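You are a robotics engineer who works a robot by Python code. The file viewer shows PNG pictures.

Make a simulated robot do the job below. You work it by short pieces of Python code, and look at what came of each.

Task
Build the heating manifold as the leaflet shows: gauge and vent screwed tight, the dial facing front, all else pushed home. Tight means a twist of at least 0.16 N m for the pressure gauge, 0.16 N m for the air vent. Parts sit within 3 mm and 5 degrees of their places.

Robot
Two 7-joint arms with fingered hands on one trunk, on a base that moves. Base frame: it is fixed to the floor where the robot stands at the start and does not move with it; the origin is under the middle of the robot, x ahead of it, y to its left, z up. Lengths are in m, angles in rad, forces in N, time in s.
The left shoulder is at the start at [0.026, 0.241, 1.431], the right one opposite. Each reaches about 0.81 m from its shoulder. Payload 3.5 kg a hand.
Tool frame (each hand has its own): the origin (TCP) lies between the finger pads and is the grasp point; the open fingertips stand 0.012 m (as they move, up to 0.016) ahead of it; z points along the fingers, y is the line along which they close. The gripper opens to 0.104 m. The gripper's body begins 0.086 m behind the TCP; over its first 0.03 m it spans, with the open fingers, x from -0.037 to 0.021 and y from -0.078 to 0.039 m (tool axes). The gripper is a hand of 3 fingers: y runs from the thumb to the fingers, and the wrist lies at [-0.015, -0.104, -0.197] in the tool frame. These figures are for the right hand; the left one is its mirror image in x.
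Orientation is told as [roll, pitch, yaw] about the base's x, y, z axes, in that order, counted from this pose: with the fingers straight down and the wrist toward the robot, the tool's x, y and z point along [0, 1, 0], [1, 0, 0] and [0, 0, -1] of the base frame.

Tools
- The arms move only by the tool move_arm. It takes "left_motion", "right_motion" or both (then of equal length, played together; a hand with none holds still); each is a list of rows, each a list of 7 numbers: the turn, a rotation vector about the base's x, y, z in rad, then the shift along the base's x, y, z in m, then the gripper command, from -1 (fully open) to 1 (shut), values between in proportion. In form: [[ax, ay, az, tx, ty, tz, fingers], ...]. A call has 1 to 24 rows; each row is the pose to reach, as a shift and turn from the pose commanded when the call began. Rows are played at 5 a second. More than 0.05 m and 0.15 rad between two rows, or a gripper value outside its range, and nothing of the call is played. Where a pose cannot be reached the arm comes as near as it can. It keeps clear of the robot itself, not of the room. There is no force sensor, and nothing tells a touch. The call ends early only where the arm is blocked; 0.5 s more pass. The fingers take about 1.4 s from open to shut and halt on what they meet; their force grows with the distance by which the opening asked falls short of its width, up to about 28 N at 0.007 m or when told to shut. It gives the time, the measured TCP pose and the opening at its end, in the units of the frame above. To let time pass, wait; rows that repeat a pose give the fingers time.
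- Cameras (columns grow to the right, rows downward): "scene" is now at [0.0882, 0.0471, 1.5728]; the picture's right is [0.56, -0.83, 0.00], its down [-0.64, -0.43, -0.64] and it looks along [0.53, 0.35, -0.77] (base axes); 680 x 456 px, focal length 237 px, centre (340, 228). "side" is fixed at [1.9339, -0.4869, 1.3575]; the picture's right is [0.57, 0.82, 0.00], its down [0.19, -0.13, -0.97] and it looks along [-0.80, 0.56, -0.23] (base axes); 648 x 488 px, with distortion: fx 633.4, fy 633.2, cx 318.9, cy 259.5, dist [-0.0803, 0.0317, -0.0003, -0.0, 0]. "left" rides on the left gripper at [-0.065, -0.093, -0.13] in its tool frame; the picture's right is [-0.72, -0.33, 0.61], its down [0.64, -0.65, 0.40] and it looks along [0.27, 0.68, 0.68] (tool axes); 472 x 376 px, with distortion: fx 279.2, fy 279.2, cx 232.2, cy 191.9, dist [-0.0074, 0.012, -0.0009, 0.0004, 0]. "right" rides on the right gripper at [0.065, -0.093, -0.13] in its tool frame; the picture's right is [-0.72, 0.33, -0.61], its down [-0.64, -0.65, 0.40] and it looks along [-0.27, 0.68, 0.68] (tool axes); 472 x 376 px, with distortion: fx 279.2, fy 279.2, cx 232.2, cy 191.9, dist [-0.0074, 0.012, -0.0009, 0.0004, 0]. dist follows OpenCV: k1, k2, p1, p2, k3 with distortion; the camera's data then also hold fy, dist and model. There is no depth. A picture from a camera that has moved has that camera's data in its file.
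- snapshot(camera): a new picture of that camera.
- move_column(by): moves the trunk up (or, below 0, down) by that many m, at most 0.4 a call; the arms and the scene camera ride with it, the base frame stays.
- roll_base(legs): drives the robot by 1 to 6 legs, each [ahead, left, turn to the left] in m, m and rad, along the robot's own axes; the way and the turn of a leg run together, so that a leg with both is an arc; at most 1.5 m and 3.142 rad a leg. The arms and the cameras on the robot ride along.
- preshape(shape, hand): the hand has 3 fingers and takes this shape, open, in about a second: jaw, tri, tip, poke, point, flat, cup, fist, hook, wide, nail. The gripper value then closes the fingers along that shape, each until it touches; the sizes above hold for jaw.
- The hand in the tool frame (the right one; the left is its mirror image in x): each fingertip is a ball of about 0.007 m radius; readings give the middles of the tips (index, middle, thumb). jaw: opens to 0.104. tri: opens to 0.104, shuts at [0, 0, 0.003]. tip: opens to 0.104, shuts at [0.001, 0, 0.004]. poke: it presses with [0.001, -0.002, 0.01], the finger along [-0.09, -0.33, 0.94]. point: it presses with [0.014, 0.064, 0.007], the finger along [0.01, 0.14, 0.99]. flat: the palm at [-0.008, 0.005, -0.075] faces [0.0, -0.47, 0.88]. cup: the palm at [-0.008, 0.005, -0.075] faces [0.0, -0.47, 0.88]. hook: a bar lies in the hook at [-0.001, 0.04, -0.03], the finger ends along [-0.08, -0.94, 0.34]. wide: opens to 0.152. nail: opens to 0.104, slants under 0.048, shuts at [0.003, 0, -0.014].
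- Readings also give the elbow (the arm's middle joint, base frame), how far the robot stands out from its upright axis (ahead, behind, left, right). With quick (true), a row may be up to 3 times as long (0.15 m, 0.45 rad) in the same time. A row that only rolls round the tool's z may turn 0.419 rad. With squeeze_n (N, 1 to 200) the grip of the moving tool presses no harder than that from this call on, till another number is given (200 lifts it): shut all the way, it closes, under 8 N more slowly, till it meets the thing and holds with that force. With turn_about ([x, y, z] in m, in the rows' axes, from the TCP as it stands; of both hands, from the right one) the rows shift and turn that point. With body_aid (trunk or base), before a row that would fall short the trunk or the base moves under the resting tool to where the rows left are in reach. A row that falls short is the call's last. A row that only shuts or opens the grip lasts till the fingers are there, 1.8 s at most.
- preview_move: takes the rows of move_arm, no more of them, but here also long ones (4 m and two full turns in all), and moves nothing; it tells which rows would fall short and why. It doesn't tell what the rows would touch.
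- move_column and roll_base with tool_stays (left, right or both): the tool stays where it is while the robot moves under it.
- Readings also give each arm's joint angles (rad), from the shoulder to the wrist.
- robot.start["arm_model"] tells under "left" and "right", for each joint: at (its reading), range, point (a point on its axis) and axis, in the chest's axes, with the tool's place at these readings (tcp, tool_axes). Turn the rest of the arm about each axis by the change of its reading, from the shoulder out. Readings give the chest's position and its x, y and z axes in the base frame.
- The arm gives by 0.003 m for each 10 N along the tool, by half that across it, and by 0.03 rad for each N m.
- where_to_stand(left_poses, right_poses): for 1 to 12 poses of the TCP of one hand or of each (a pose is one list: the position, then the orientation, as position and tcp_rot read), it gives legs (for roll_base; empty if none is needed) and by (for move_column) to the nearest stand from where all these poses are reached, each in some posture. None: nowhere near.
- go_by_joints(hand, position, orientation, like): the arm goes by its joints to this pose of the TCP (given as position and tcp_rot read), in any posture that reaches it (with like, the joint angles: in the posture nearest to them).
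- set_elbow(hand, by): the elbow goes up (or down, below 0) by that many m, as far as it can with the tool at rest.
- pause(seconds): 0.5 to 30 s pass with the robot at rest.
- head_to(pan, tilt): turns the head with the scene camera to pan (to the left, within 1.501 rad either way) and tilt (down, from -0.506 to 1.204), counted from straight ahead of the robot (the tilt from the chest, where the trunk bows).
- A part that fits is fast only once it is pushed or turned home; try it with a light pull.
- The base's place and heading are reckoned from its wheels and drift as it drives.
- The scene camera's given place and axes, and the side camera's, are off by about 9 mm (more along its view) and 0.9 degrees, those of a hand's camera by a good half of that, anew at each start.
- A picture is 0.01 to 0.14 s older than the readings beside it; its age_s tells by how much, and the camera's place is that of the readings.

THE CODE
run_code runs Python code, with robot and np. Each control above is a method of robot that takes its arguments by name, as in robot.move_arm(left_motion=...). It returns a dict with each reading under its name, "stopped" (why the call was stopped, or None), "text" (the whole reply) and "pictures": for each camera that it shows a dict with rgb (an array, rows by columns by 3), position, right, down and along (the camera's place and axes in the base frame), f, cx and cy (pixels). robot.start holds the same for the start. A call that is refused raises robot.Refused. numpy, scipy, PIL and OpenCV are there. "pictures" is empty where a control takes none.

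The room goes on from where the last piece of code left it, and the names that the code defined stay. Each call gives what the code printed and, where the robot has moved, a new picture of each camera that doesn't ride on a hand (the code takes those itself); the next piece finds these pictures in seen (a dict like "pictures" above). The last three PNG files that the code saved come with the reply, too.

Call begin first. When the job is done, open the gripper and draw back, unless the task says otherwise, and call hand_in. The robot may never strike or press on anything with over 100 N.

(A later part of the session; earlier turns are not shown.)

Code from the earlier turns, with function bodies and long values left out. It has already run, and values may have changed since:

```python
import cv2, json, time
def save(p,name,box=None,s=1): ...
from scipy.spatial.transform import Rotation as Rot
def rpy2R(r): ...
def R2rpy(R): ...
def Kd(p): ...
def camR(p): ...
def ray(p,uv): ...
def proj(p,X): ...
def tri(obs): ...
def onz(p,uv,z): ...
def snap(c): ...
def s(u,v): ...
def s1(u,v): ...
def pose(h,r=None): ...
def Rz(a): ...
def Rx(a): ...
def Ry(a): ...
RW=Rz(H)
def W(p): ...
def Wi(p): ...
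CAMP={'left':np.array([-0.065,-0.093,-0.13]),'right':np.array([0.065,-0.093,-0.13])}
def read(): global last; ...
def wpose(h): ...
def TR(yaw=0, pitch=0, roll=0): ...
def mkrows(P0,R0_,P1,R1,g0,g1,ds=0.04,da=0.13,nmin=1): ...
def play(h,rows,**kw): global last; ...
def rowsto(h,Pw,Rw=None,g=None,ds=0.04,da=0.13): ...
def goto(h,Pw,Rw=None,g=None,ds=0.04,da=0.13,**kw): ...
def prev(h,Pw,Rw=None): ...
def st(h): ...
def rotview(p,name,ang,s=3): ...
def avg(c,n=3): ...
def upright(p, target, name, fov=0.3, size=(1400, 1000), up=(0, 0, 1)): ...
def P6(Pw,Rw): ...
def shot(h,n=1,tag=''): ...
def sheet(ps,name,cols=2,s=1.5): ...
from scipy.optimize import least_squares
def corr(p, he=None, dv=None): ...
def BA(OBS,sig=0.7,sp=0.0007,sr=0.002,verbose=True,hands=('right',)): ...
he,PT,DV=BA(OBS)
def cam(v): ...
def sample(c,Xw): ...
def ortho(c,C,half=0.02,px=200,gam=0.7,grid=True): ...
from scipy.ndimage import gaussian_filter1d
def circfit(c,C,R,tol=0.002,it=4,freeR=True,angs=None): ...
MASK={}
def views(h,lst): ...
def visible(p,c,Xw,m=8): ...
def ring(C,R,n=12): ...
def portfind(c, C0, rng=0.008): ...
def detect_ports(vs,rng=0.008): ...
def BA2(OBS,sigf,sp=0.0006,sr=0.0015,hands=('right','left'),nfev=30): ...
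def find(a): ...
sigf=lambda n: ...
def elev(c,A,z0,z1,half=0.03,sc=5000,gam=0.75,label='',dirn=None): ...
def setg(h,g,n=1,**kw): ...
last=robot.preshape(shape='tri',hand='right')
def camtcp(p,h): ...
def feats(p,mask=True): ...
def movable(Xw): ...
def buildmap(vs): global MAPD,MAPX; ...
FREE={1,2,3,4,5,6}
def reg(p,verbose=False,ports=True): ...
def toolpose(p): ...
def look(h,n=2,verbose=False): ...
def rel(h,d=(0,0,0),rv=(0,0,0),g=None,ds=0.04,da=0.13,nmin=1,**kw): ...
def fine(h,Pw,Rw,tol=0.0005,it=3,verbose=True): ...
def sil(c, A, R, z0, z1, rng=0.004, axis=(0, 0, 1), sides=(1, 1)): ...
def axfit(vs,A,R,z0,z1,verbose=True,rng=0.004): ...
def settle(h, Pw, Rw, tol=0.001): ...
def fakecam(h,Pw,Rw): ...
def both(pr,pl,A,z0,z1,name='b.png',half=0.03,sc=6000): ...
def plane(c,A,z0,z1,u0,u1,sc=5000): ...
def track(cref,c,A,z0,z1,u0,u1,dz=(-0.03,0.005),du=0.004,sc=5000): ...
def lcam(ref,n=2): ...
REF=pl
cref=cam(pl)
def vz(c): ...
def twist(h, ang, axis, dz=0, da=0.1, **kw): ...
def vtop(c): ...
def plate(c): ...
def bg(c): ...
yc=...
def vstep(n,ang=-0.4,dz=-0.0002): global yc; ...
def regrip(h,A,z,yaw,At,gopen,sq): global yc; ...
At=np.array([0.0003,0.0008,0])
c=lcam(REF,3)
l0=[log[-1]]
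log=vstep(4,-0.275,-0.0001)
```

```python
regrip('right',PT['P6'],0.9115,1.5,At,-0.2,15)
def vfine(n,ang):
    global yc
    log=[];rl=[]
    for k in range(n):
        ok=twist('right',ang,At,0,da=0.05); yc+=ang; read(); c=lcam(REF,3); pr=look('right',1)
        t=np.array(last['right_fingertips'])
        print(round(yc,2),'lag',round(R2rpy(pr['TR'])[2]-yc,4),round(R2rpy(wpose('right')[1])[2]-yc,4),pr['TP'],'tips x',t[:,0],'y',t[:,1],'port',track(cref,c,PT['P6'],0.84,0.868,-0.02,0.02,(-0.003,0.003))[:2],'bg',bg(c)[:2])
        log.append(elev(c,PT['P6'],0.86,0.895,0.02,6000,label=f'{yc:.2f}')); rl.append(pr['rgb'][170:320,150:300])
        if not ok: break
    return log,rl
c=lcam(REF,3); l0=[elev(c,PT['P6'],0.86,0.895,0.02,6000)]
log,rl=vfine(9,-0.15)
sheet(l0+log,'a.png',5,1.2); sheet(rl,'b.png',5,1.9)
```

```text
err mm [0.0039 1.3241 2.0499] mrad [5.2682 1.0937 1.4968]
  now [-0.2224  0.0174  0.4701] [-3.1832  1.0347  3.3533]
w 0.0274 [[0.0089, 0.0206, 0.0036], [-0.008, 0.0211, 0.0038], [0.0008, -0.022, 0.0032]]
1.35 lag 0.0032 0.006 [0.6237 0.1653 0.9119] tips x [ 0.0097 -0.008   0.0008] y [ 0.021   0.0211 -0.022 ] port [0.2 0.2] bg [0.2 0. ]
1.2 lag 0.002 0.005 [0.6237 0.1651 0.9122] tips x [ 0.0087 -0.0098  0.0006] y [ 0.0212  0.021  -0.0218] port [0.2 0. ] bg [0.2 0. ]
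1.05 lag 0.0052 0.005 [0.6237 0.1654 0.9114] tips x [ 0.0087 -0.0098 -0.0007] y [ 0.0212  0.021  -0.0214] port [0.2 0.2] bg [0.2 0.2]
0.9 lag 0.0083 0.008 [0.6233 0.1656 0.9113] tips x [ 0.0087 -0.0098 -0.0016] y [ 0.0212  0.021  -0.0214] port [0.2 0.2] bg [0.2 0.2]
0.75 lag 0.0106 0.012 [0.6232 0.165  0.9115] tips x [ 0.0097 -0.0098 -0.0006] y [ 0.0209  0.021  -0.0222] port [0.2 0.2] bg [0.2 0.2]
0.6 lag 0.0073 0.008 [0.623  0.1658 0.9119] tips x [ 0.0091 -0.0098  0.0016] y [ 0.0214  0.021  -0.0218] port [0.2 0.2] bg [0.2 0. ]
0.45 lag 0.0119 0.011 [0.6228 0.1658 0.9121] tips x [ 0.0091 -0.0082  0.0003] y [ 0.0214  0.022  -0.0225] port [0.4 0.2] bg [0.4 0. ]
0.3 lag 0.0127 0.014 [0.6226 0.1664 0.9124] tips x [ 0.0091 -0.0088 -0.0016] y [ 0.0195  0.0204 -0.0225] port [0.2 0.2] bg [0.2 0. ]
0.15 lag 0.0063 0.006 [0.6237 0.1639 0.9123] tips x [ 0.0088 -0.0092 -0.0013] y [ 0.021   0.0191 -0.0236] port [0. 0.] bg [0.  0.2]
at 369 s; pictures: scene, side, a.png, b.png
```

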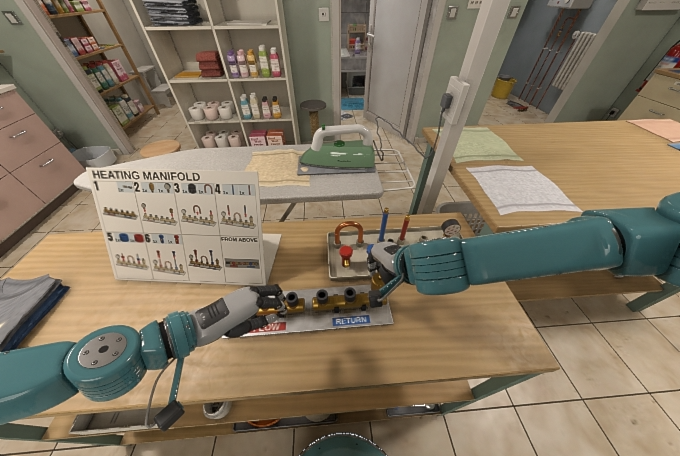

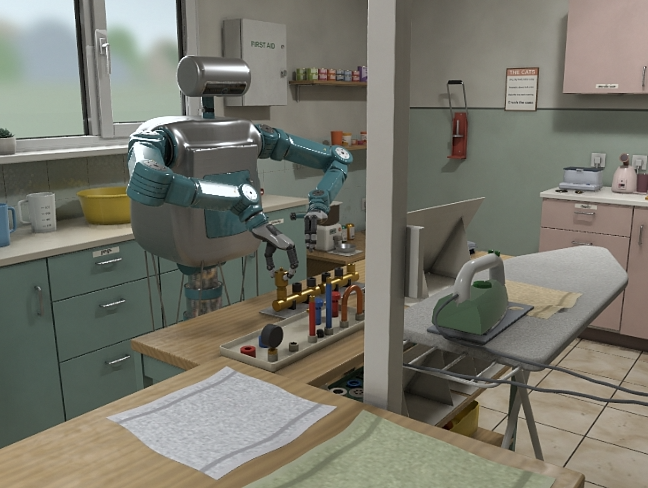

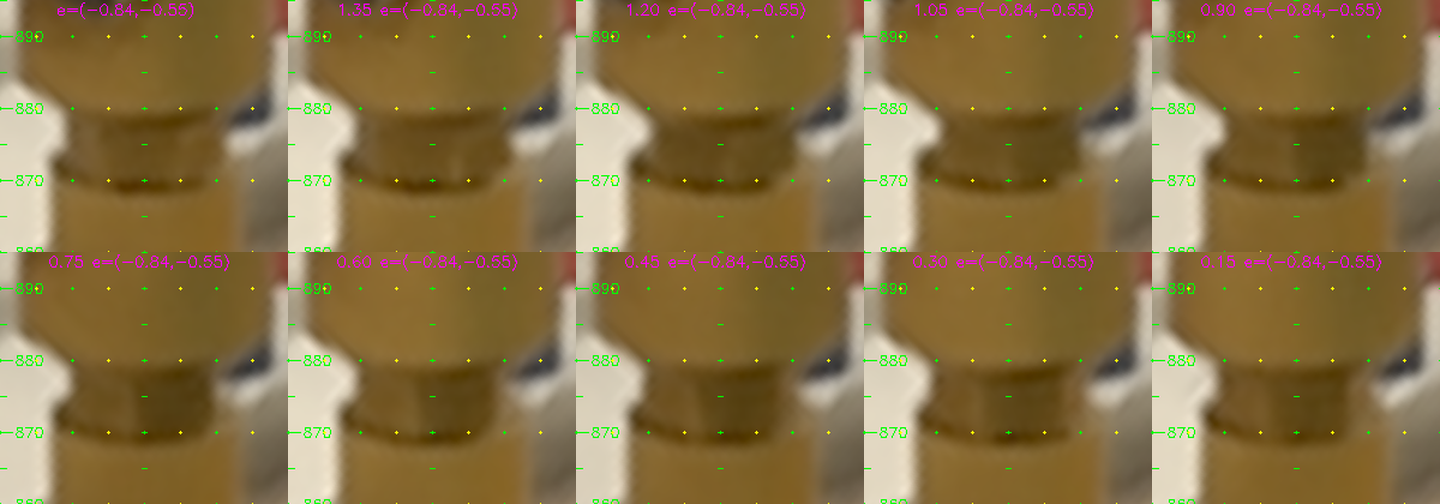

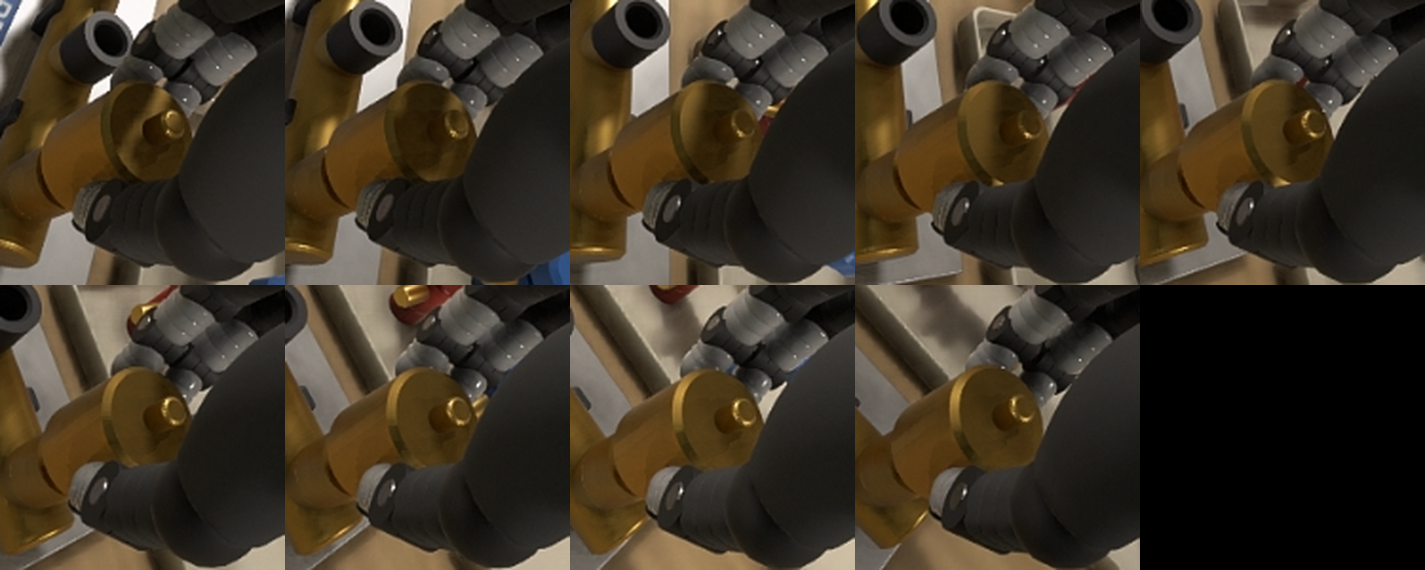

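```python
def relrot(pa,pb):
    # small relative camera motion from tracked map-independent features (far ones give rotation)
    ga=cv2.cvtColor(pa['rgb'],cv2.COLOR_RGB2GRAY);gb=cv2.cvtColor(pb['rgb'],cv2.COLOR_RGB2GRAY)
    m=cv2.erode(MASK[pa['hand']],np.ones((25,25),np.uint8))
    a=cv2.goodFeaturesToTrack(ga,400,0.01,6,mask=m); b,s_,_=cv2.calcOpticalFlowPyrLK(ga,gb,a,None,winSize=(13,13),maxLevel=1)
    a=a[s_[:,0]==1,0].astype(float);b=b[s_[:,0]==1,0].astype(float); c=cam(pa); X=[]
    for u in a:
        o,v=ray(c,u); t=(0.80-o[2])/v[2] if v[2]<-0.05 else 9; Y=Wi(o+t*v)
        if not(0.45<Y[0]<0.97 and -0.2<Y[1]<1.2): t=1.5
        X.append(o+t*v)
    X=np.array(X); c=dict(c);c['hand']=None
    f=lambda d:(proj(corr(c,np.zeros(6),d),X)-b).ravel()
    s_=least_squares(f,np.zeros(6),loss='cauchy',f_scale=0.15,x_scale=0.001); return Wi(s_.x[:3])*1000,Wi(s_.x[3:])*1000
setg('right',1,squeeze_n=20)
l0=[log[-1]]
log,rl=vfine(4,-0.12)
pa=look('right',3); setg('right',-0.2); read(); pb=look('right',3); print('spring back mm, mrad',relrot(pa,pb))
c=lcam(REF,3); log.append(elev(c,PT['P6'],0.86,0.895,0.02,6000,label='open'))
sheet(l0+log,'a.png',6,1.0)
```

```text
0.03 lag 0.0149 0.015 [0.6235 0.1651 0.9123] tips x [ 0.0088 -0.0092  0.0009] y [ 0.0203  0.0191 -0.0234] port [0.2 0.2] bg [0.  0.2]
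-0.09 lag 0.0124 0.012 [0.6231 0.1664 0.9124] tips x [ 0.0088 -0.0088  0.0003] y [ 0.0203  0.0213 -0.0218] port [0.2 0.2] bg [0.2 0.2]
-0.21 lag 0.017 0.015 [0.6235 0.1681 0.9125] tips x [ 0.0089 -0.0077  0.0025] y [ 0.0188  0.0206 -0.0221] port [0.6 0.2] bg [0.6 0.2]
-0.33 lag 0.016 0.015 [0.6241 0.1695 0.9125] tips x [ 0.0091 -0.0073  0.0002] y [ 0.0185  0.0223 -0.022 ] port [0.4 0.2] bg [0.4 0.2]
spring back mm, mrad (array([ 0.2442, -1.7167, -0.8519]), array([ -4.6984,   4.8072, -14.588 ]))
at 378 s; pictures: scene, side, a.png
```

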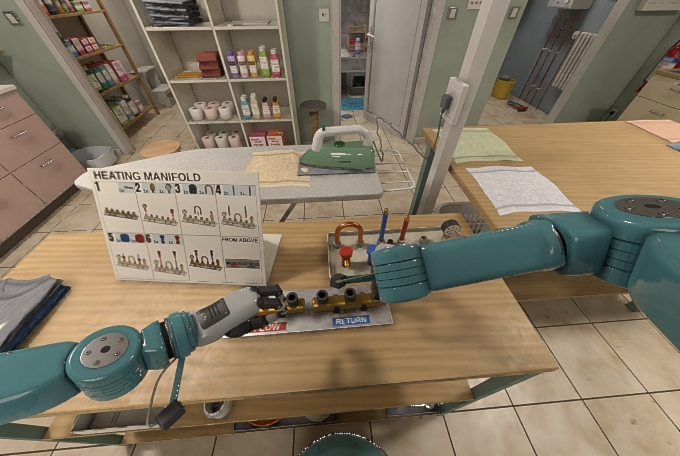

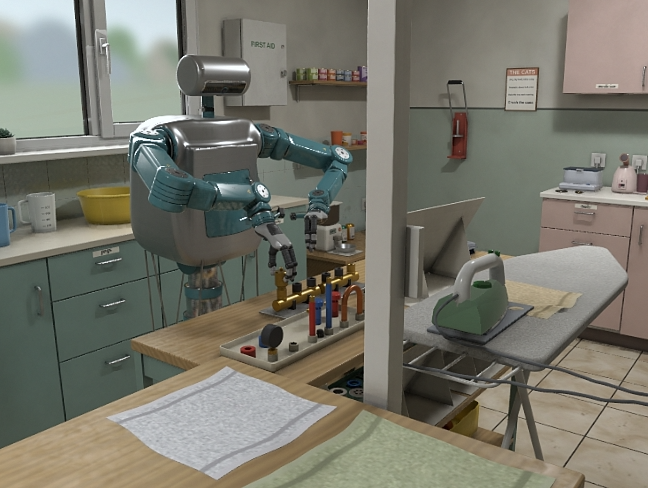

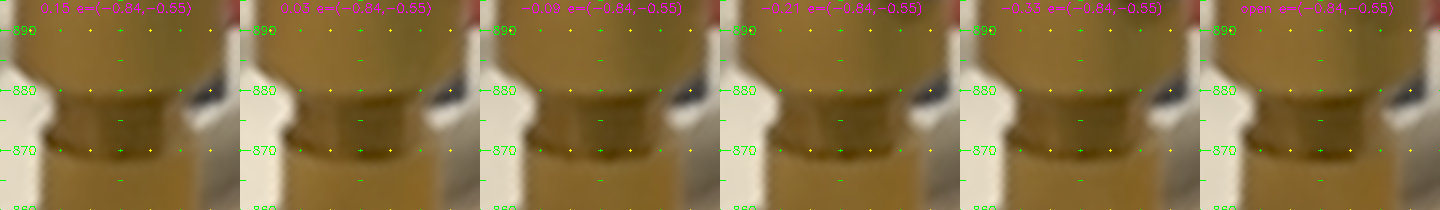

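```python
FREE.discard(6)
rel('right',[0,0,0.06],ds=0.02)
goto('right',[0.68,0.03,1.0],TR(0))
ps=[]
for Pw,a in [([0.80,-0.09,0.955],(0.7,0,0)),([0.80,-0.10,0.95],(0.0,0,0)),([0.80,-0.11,0.95],(-0.7,0,0))]:
    t=prev('right',Pw,TR(*a))
    if not t.startswith('every'): print(t); continue
    goto('right',Pw,TR(*a)); read(); p=look('right',3,True); ps.append(p)
sheet(ps,'a.png',2,1.5)
```

```text
reg 139 right n 51 ports 0 dv [ 0.1577 -0.112   0.1991  1.0763 -1.013  -0.7234] sd [0.5139 0.6134 0.4697 1.1783 0.9646 0.4595]
reg 140 right n 19 ports 0 dv [ 0.2146  0.0206  0.3125 -0.6063  1.4023 -0.2974] sd [0.7177 0.4659 0.4686 1.3932 0.7417 0.7127]
at 387 s; pictures: scene, side, a.png
```

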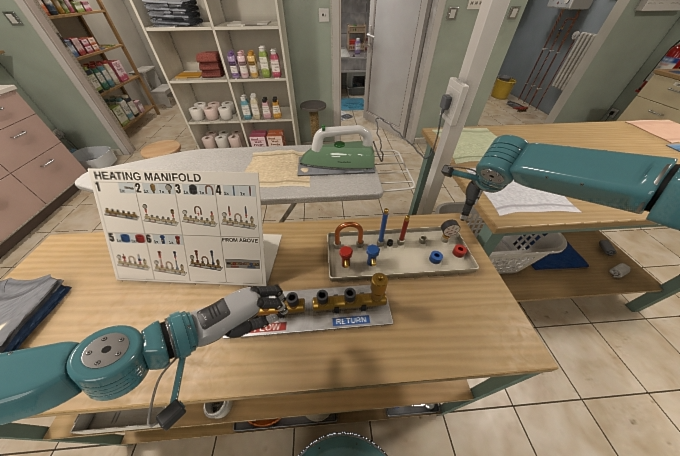

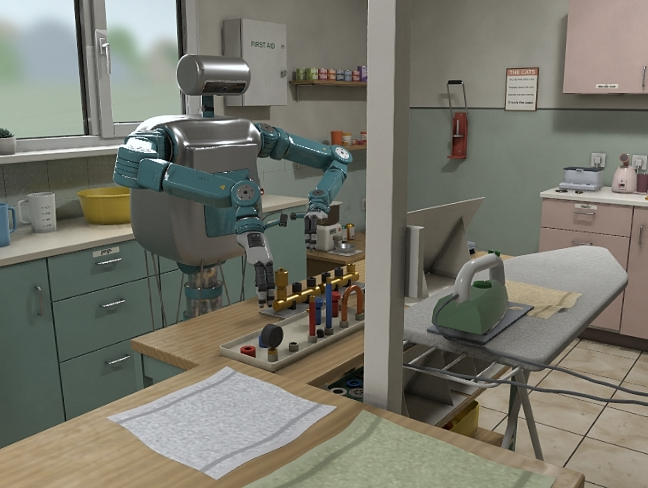

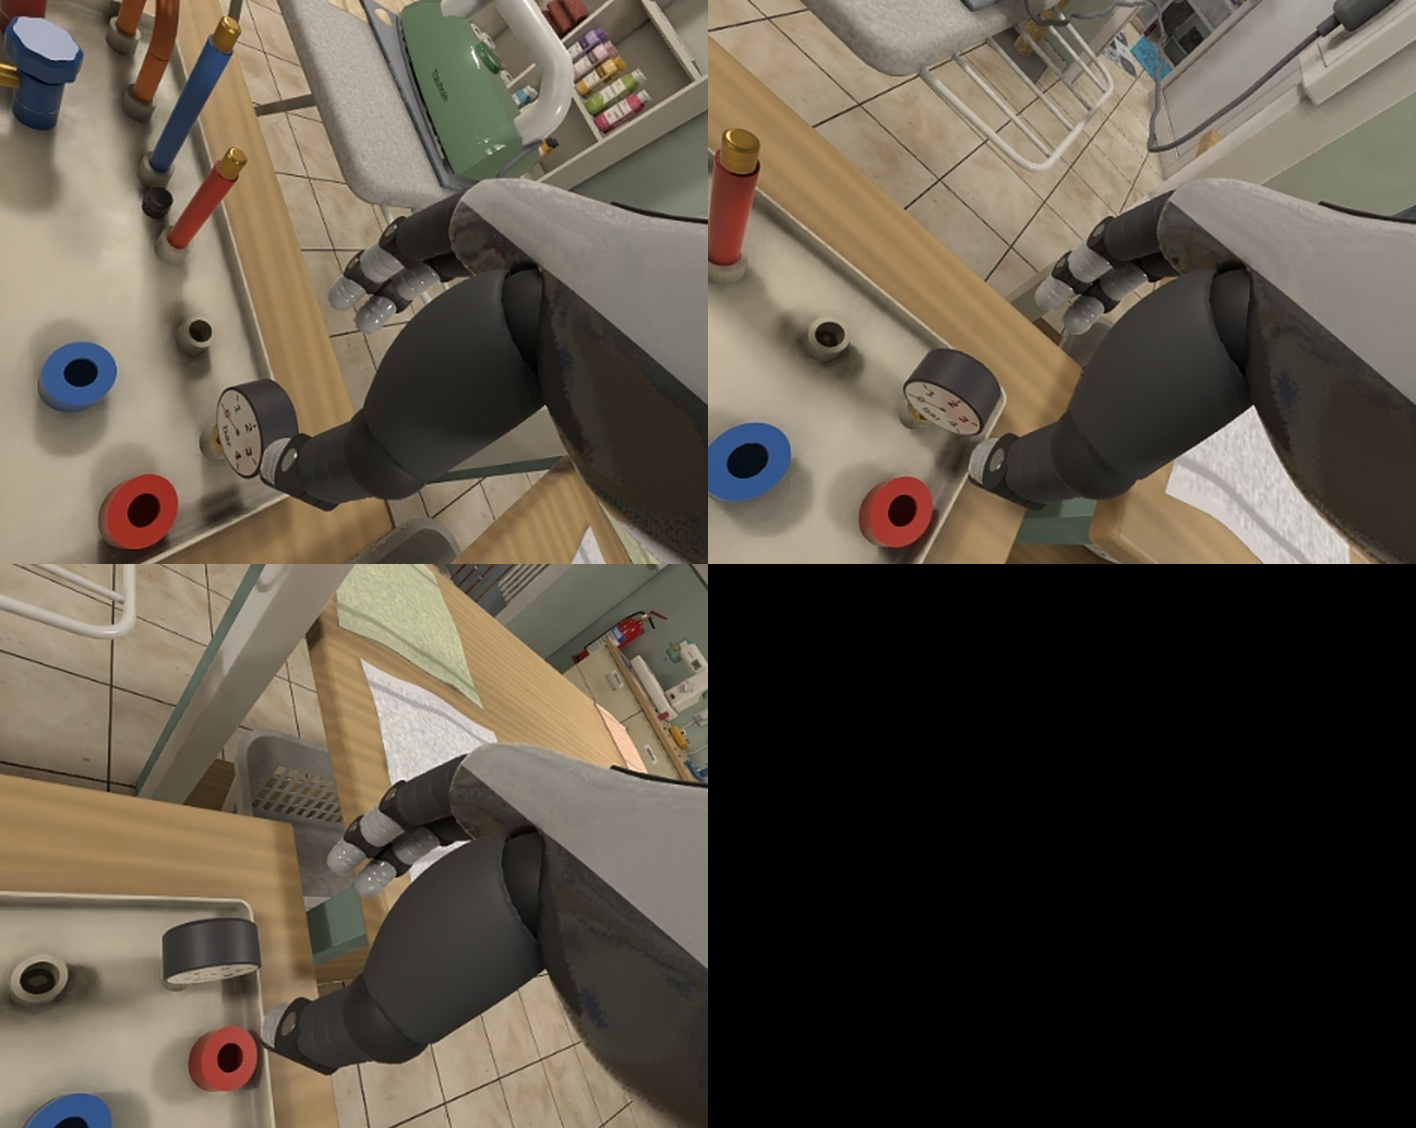

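```python
def edgefit(cams,model,x0,prior=None,rngs=(5,3,2,1.5),verbose=True):
    # model(x,c)-> list of (N,3) polylines in work frame, each with polarity (0 any, +1 darker to the left normal, -1)
    x=np.array(x0,float)
    for rng in rngs:
        data=[]
        for ci,c in enumerate(cams):
            I=np.sqrt(c['rgb'].astype(np.float32))
            for k,(X,pol) in enumerate(model(x,c)):
                uv=proj(c,X@RW.T); t=np.gradient(uv,axis=0); t/=np.linalg.norm(t,axis=1,keepdims=True)+1e-9; nn=np.c_[-t[:,1],t[:,0]]
                s_=np.arange(-rng-1,rng+1.01,0.1); Q=(uv[:,None]+s_[None,:,None]*nn[:,None]).astype(np.float32)
                G=gaussian_filter1d(cv2.remap(I,Q[...,0],Q[...,1],cv2.INTER_CUBIC),3,axis=1,order=1)
                g=np.linalg.norm(G,axis=-1) if pol==0 else np.maximum(pol*G.sum(-1),0)
                g[:,np.abs(s_)>rng]=0; j=g.argmax(1); gm=g.max(1)
                w=np.minimum(gm/0.12,1)*(np.abs(s_[j])<rng-0.05)*((uv>2).all(1)&(uv[:,0]<c['rgb'].shape[1]-2)&(uv[:,1]<c['rgb'].shape[0]-2))
                data.append((ci,k,uv+s_[j][:,None]*nn,nn,w))
        def f(x):
            M=[model(x,c) for c in cams]
            r=[w*((proj(cams[ci],M[ci][k][0]@RW.T)-q)*nn).sum(1)/0.4 for ci,k,q,nn,w in data]
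            return np.concatenate(r+([(x-x0)/np.array(prior)] if prior is not None else []))
        s_=least_squares(f,x,loss='cauchy',x_scale=0.001); x=s_.x
    if verbose: print('fit',x,'inl',np.mean(np.abs(s_.fun)<1.5).round(2),'sd',np.sqrt(np.diag(np.linalg.pinv(s_.jac.T@s_.jac))))
    return x
def overlay(c,curves,C,half=45,s=4):
    u,v=proj(c,W(C));u0=int(u-half);v0=int(v-half)
    im=cv2.warpAffine(c['rgb'],np.array([[s,0,-s*u0],[0,s,-s*v0]],float),(2*half*s,2*half*s),flags=cv2.INTER_CUBIC)
    im=(255*(im/255)**0.75).astype(np.uint8).copy()
    for X,_ in curves:
        for q in np.atleast_2d(proj(c,X@RW.T)): cv2.circle(im,(int(round((q[0]-u0)*s)),int(round((q[1]-v0)*s))),1,(0,255,0),-1)
    return im
def dialcirc(C,psi,R,off,th):
    nrm=np.array([np.cos(psi),np.sin(psi),0]);e=np.array([-np.sin(psi),np.cos(psi),0])
    return np.array(C)+off*nrm+R*(np.outer(np.cos(th),e)+np.outer(np.sin(th),[0,0,1]))
def gmodel(x,c):
    C=x[:3];psi=x[3];T=x[4]
    return [(dialcirc(C,psi,x[5],-T/2,np.linspace(0,2*np.pi,48,endpoint=False)),-1),(dialcirc(C,psi,0.025,T/2,np.linspace(0.7,2.4,20)),0)]
cs=[cam(v) for v in (8,9,24,25)]+[cam(p) for p in ps]
X,e=tri([(cam(24),(311/1.5,333/1.5)),(cam(25),(240/1.5,269/1.5)),(cam(ps[0]),(237/1.5,431/1.5)),(cam(ps[1]),(235/1.5,410/1.5))]);print(Wi(X),e)
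xg=edgefit(cs,gmodel,np.r_[Wi(X)+[0.01,0,0],0,0.02,0.0235])
sheet([overlay(c,gmodel(xg,c),xg[:3]) for c in cs],'a.png',4,1)
```

```text
[ 0.8018 -0.0988  0.8622] [array([-0.4,  0.2]), array([ 0.2, -0.7]), array([-0.4,  1.1]), array([-0.1, -0.6])]
fit [ 0.815  -0.0991  0.8602 -0.0377  0.022   0.025 ] inl 0.73 sd [0.0001 0.0001 0.0001 0.0033 0.0001 0.0001]
at 387 s; pictures: a.png
```

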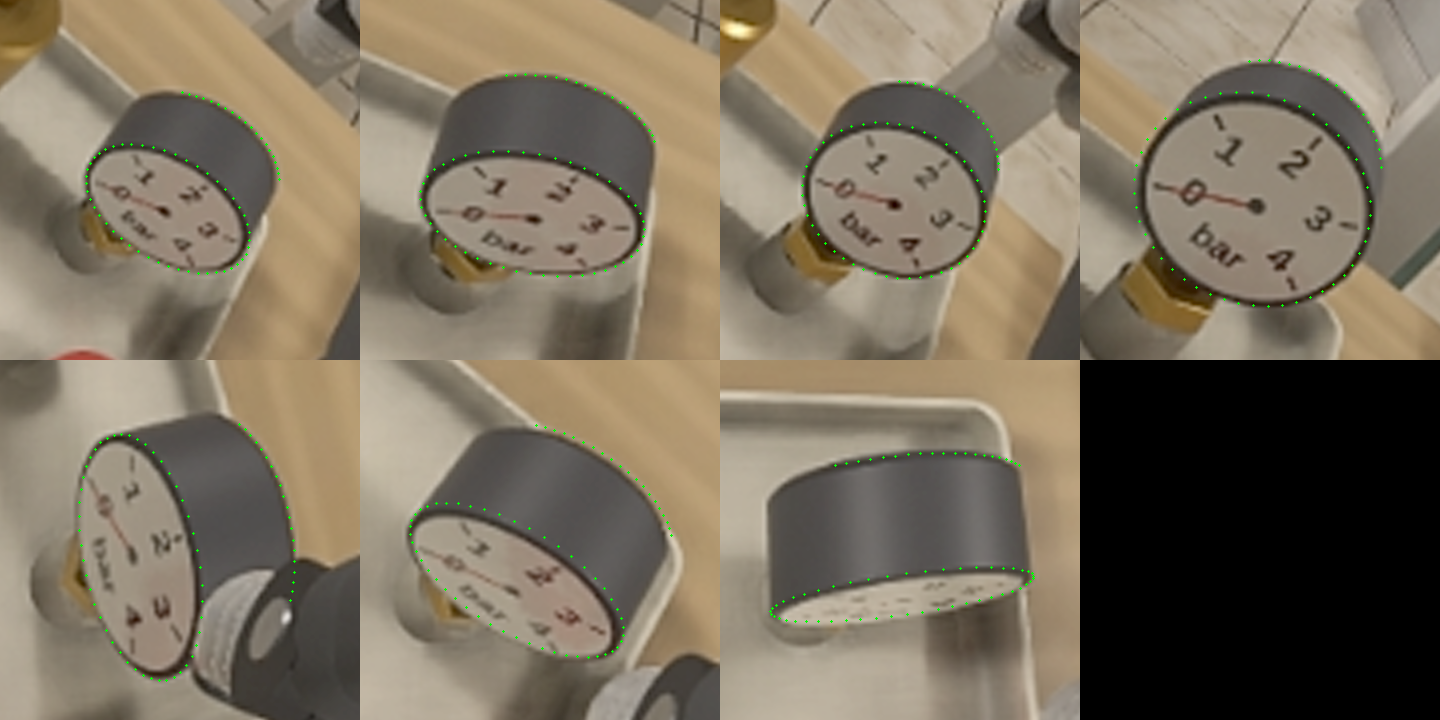

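```python
def gmodel(x,c):
    C=x[:3];psi=x[3];T=x[4]
    return [(dialcirc(C,psi,x[5],-T/2,np.linspace(0,2*np.pi,48,endpoint=False)),1),(dialcirc(C,psi,0.025,T/2,np.linspace(0.7,2.4,20)),0)]
xg=edgefit(cs,gmodel,np.r_[xg[:5],0.023],rngs=(2,1.5,1.5))
sheet([overlay(c,gmodel(xg,c),xg[:3]) for c in cs],'a.png',4,1)
yg=xg[3]
Pg=np.array([xg[0],xg[1],0.866])
goto('right',Pg+[0,0,0.05],TR(yg),g=-0.1); settle('right',Pg+[0,0,0.05],TR(yg))
rel('right',[0,0,-0.05],ds=0.015); p0=settle('right',Pg,TR(yg),0.0008)
save(p0,'b.png',None,2)
```

```text
fit [ 0.8142 -0.0987  0.8608 -0.0293  0.0222  0.0232] inl 0.75 sd [0.0001 0.0001 0.0001 0.003  0.0001 0.    ]
err mm [-1.0131 -0.1529  0.1564] mrad [ 0.9279 -1.6273  1.0741]
  now [-0.5933  0.4781  0.1829] [ 0.6758 -1.6534  2.7616]
err mm [ 0.6677 -1.6639  0.0002] mrad [-0.176  -1.9665  1.6248]
  now [ 0.9136 -0.0426 -0.2222] [ 0.4028 -1.8018  1.9529]
at 392 s; pictures: scene, side, a.png, b.png
```

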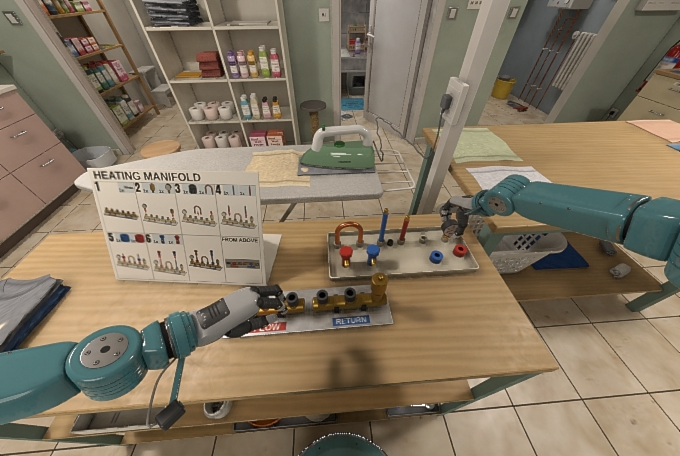

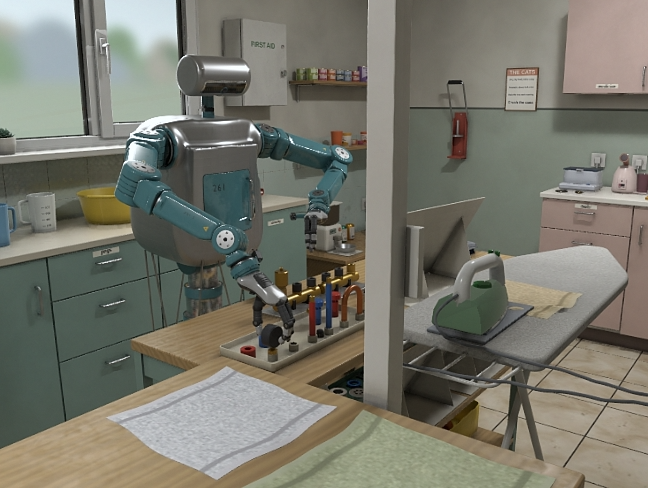

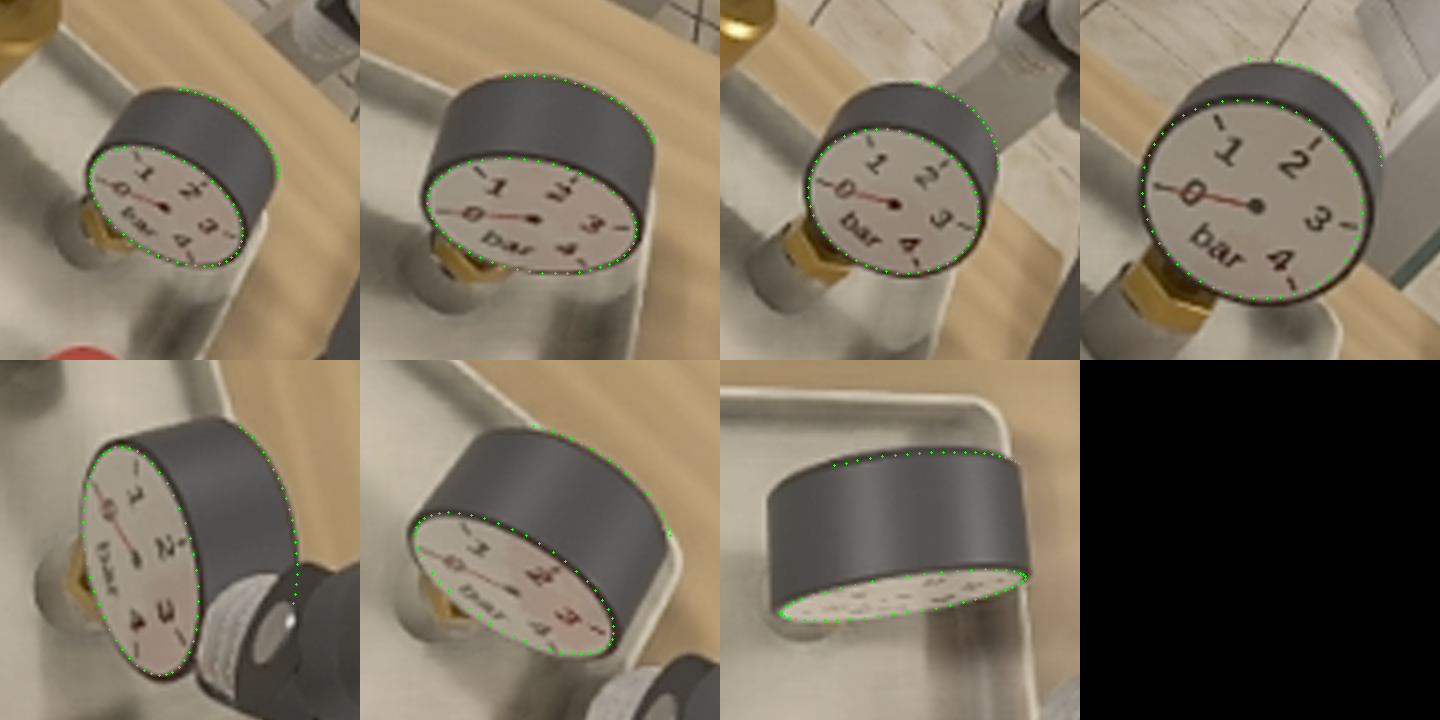

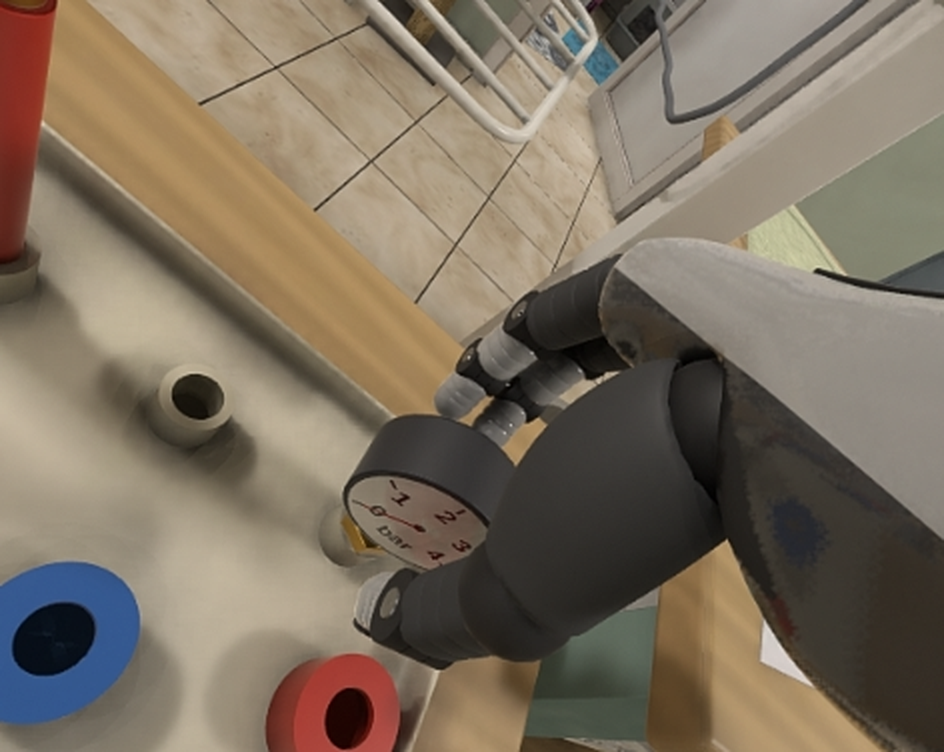

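```python
rel('right',[0.0007,0,0])
setg('right',1,squeeze_n=15); read(); p1=look('right'); print(last['right_grip_width'],last['right_fingertips'],p1['TP'],R2rpy(p1['TR']))
rel('right',[0,0,0.03],ds=0.008); p2=look('right'); print(last['right_grip_width'])
rel('right',[0,0,0.10],ds=0.03)
def safego(h,Pw,Rw,**kw):
    t=prev(h,Pw,Rw)
    if not t.startswith('every'): print('NOT GO',Pw,t[:400]); return False
    return goto(h,Pw,Rw,**kw)
safego('left',[0.55,0.45,0.98],TR(-0.8,0.3)) and safego('left',[0.58,0.70,0.98],TR(-0.8,0.3)) and safego('left',[0.58,0.70,0.92],TR(-0.9,0.45)); st('left')
c=fakecam('left',*wpose('left')); print(Wi(c['position']),proj(c,[W([0.629,0.4955,0.87]),W([0.629,0.4955,0.96])]).ravel())
sheet([p1,p2],'a.png',2,1.5)
```

```text
0.0168 [[0.0081, 0.0152, 0.0039], [-0.009, 0.0151, 0.0035], [0.0004, -0.0191, 0.0037]] [ 0.8161 -0.0997  0.8654] [-0.0011  0.0019 -0.0306]
0.0168
NOT GO [0.55, 0.45, 0.98] left hand would fall short: row 2 (row 2: joint 3, 5 at its end (1 is at the shoulder); short by 0.021 m and 0.087 rad; another posture of the arm reaches the last pose; with body_aid the robot looks for a place from which the rows are in reach)
left fingertips at the last pose, as now bent (base frame): [[0.377, 0.595, 0.979], [0.384, 0.61, 0.979], [0.358, 0.611, 0.973]]
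left [0.5604 0.3815 0.9398] rpy [-0.002 -0.595 -0.995] w 0.0102 q [1.108, 1.145, -1.742, 2.278, 2.508, 0.26, -1.497] elb [0.3682 0.792  1.1516] chest [0.2226 0.2904 1.2411]
[0.4213 0.475  0.9954] [167.2434 499.6304  39.2025 413.3378]
at 398 s; pictures: scene, side, a.png
```

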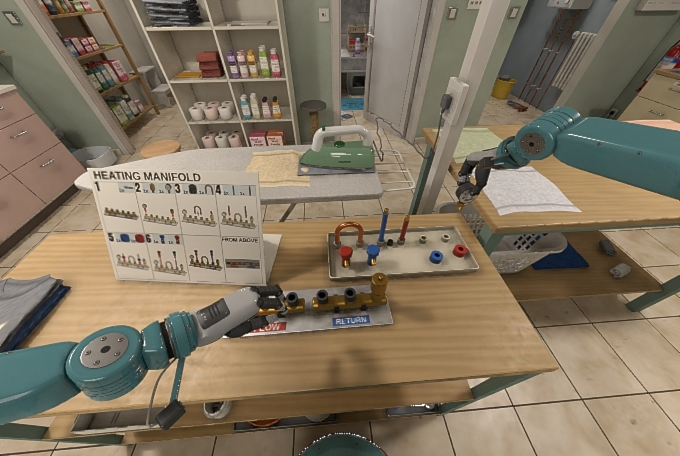

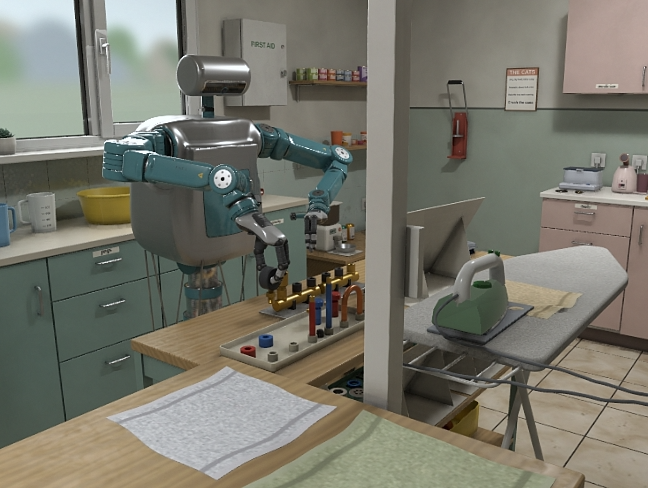

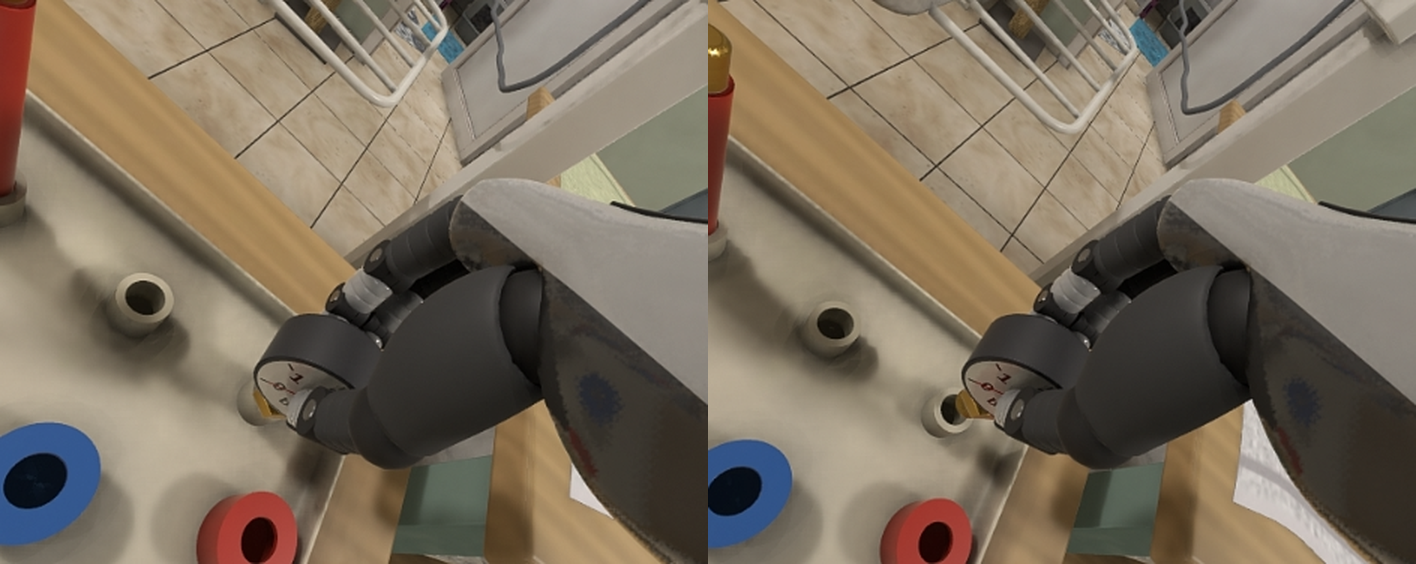

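```python
print(safego('left',[0.55,0.45,1.03],TR(-1.0,0.6))); st('left')
def gbj(h,Pw,Rw,like=None):
    global last
    a=P6(Pw,Rw); kw={} if like is None else dict(like=[float(x) for x in like])
    last=robot.go_by_joints(hand=h,position=a[:3],orientation=a[3:],**kw); print('gbj',last['stopped']); st(h)
# own kinematics, for planning postures
AM=robot.start['arm_model']
def fk(h,q,full=False):
    m=AM[h];R=np.eye(3);t=np.zeros(3);pts=[]
    for i in range(7):
        a=np.array(m['axis'][i]);a=a/np.linalg.norm(a);p=np.array(m['point'][i]);pts.append(R@p+t)
        Ri=Rot.from_rotvec(a*(q[i]-m['at'][i])).as_matrix(); t=t+R@(p-Ri@p); R=R@Ri
    Cp=np.array(last['chest position']);Ca=np.array(last['chest axes']).T
    P=Wi(Cp+Ca@(R@np.array(m['tcp'])+t));Rt=RW.T@Ca@R@np.array(m['tool_axes']).T
    return (P,Rt,[Wi(Cp+Ca@x) for x in pts]) if full else (P,Rt)
def ik(h,Pw,Rw,q0,wq=0.002):
    rg=np.array(AM[h]['range']);q0=np.clip(q0,rg[:,0]+0.031,rg[:,1]-0.031)
    def f(q):
        P,R=fk(h,q); return np.r_[P-Pw,0.2*Rot.from_matrix(R@Rw.T).as_rotvec(),wq*(q-q0)]
    s_=least_squares(f,q0,bounds=(rg[:,0]+0.03,rg[:,1]-0.03)); return s_.x,np.linalg.norm(s_.fun[:6])
for h in ('left','right'): print(fk(h,last[h+'_joint angles'])[0],wpose(h)[0])
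for Pw,a in (([0.56,0.62,1.05],(-0.6,0.0)),([0.58,0.70,0.92],(-0.9,0.3)),([0.58,0.70,0.92],(-0.9,0.45))):
    print(ik('left',np.array(Pw),TR(*a),np.array([0.6,0.8,-0.6,2.2,0.9,-1.3,0.2])))
```

```text
True
left [0.5497 0.4514 1.0305] rpy [ 0.002 -0.608 -1.002] w 0.0102 q [1.801, 1.494, -2.18, 2.429, 2.695, -0.009, -1.499] elb [0.2906 0.8299 1.2257] chest [0.2227 0.2904 1.2411]
[0.5511 0.4501 1.0306] [0.5497 0.4514 1.0305]
[ 0.8158 -0.097   0.9974] [ 0.8142 -0.0966  0.9963]
(array([ 0.1918,  0.9212,  0.347 ,  2.3062,  1.3235, -1.6559, -0.0461]), np.float64(4.946315058742103e-05))
(array([-0.0141,  0.6775,  0.5201,  1.7078,  1.5496, -1.4878, -1.1074]), np.float64(6.353525064773737e-05))
(array([ 0.0018,  0.594 ,  0.5994,  1.6318,  1.6264, -1.5267, -1.2245]), np.float64(6.575905406362496e-05))
at 399 s; pictures: scene, side
```

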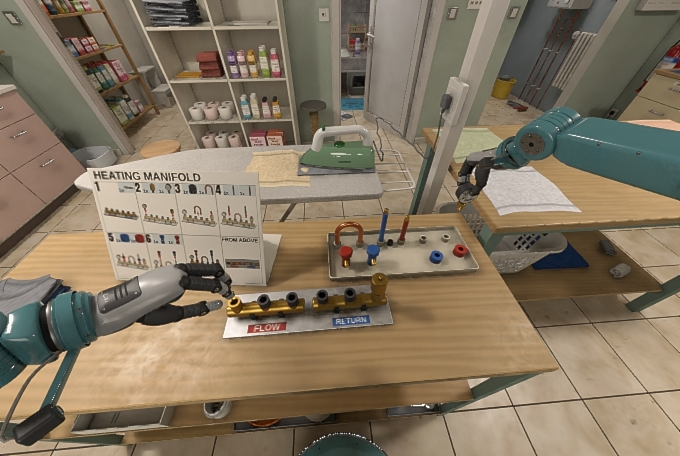

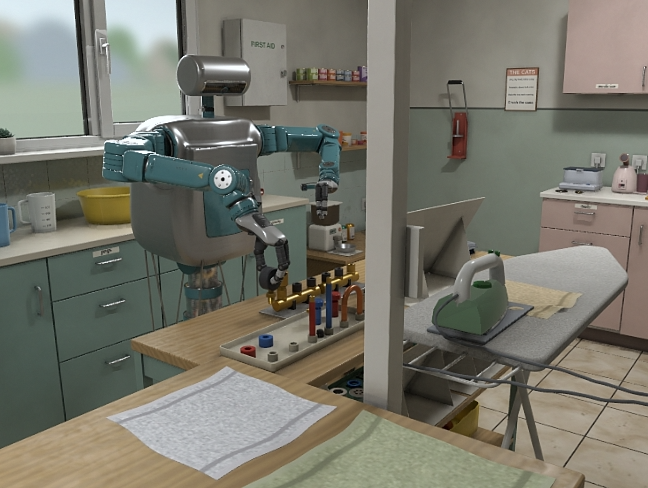

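```python
q1,e=ik('left',np.array([0.57,0.66,1.05]),TR(-0.4,0.0),np.array([0.7,0.9,-0.6,2.2,0.9,-1.3,0.2]),0.004);print(q1,e)
q0=np.array(last['left_joint angles'])
for s_ in np.linspace(0,1,7):
    P,R,pts=fk('left',q0+(q1-q0)*s_,True); print(P,'cam',P+R@CAMP['left'],'elb',pts[3])
gbj('left',[0.57,0.66,1.05],TR(-0.4,0.0),q1)
```

```text
[ 0.1615  0.8906  0.4377  2.2605  1.2206 -1.6938  0.0103] 0.00019994641745084855
[0.5511 0.4501 1.0306] cam [0.4151 0.542  1.0839] elb [0.2913 0.8297 1.2287]
[0.5237 0.407  1.0616] cam [0.4215 0.5371 1.1107] elb [0.3225 0.8227 1.2225]
[0.5055 0.3935 1.0731] cam [0.431  0.5371 1.1329] elb [0.346  0.8132 1.2015]
[0.5169 0.4077 1.0758] cam [0.4434 0.5434 1.1531] elb [0.3563 0.8029 1.1692]
[0.5522 0.4528 1.0763] cam [0.4543 0.5596 1.17  ] elb [0.3497 0.7928 1.1308]
[0.5835 0.5382 1.0701] cam [0.4605 0.5893 1.1798] elb [0.324  0.7831 1.0924]
[0.5701 0.6599 1.05  ] cam [0.4592 0.6362 1.1801] elb [0.2796 0.7729 1.0607]
gbj None
left [0.5697 0.6598 1.0496] rpy [-0.     0.003 -0.404] w 0.0102 q [0.096, 0.99, 0.433, 2.257, 1.271, -1.592, 0.047] elb [0.2665 0.7907 1.0825] chest [0.2225 0.2903 1.2412]
at 404 s; pictures: scene, side
```

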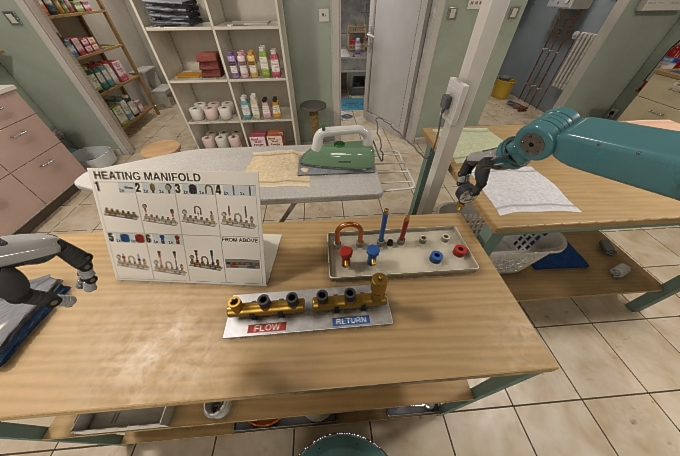

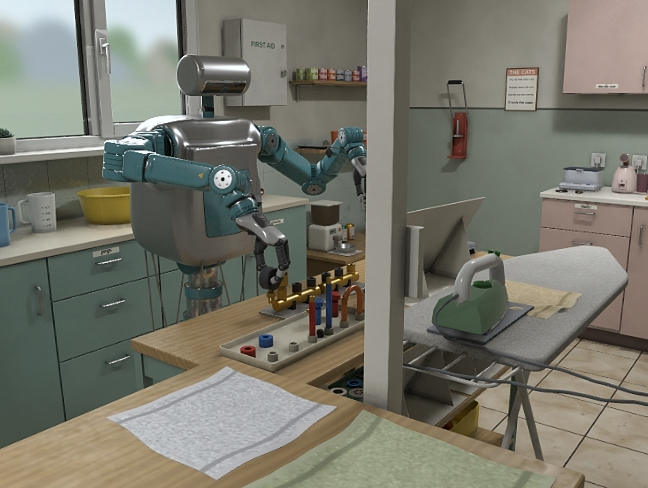

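```python
safego('left',[0.58,0.70,0.925],TR(-0.9,0.35)); st('left')
c=fakecam('left',*wpose('left')); print(Wi(c['position']),proj(c,[W([0.629,0.4955,0.87]),W([0.629,0.4955,0.96])]).ravel())
safego('right',[0.67,0.0,1.03],TR(0.3)) and safego('right',[0.64,0.30,1.03],TR(0.9)) and safego('right',[0.629,0.4955,0.97],TR(1.0)); st('right')
for y in (1.6,2.0,2.3,2.6,2.9,0.4,0.1,-0.2,-0.5): print(y,prev('right',[0.629,0.4955,0.925],TR(y))[:200].split('\n')[0])
read(); pr=look('right',2,True); pl=look('left',3,True)
sheet([pl,pr],'a.png',2,1.5)
```

```text
left [0.5811 0.6986 0.9241] rpy [ 0.001 -0.355 -0.899] w 0.0102 q [-0.035, 0.689, 0.529, 1.702, 1.618, -1.456, -1.127] elb [0.2351 0.7324 1.0117] chest [0.2226 0.2902 1.2404]
[0.4445 0.7643 1.0146] [301.5786 124.7383 251.6207  67.1142]
right [0.6303 0.4919 0.9699] rpy [ 0.    -0.003  0.999] w 0.0169 q [1.496, -0.143, -1.609, 1.323, 1.059, -0.949, 0.593] elb [0.5287 0.1194 1.1874] chest [0.2214 0.2898 1.2411]
1.6 every row is in reach
2.0 every row is in reach
2.3 right hand would fall short: row 4, 5 (row 4: joint 2 at its end (1 is at the shoulder); short by 0.003 m and 0.07 rad; the last pose is in reach with the trunk moved by -0.15 m; with body_aid the rob
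2.6 right hand would fall short: row 4, 5, 6 (row 4: joint 2 at its end (1 is at the shoulder); short by 0.003 m and 0.087 rad; no clear posture reaches the last pose from here; it does with the base 0.1 
2.9 right hand would fall short: row 4, 5, 6, 7 (row 4: joint 2 at its end (1 is at the shoulder); short by 0.002 m and 0.087 rad; no clear posture reaches the last pose from here; it does with the base 0
0.4 every row is in reach
0.1 every row is in reach
-0.2 right hand would fall short: row 4 (row 4: joint 2 at its end (1 is at the shoulder); short by 0.01 m and 0.297 rad; no clear posture reaches the last pose from here; it does with the base 0.071 m ahe
-0.5 right hand would fall short: row 4, 5 (row 4: joint 2 at its end (1 is at the shoulder); short by 0.008 m and 0.279 rad; no clear posture reaches the last pose from here; it does with the base 0.071 m
reg 148 right n 37 ports 1 dv [ 0.089  -0.8533 -0.3275 -2.5921  1.1571 -0.5764] sd [0.3167 0.3545 0.4113 1.2646 1.1167 0.8638]
reg 149 left n 39 ports 0 dv [-1.1527 -0.2228 -0.534  -0.3537 -0.0973  1.2361] sd [0.5845 0.4829 0.3386 1.2448 0.5582 0.8981]
at 411 s; pictures: scene, side, a.png
```

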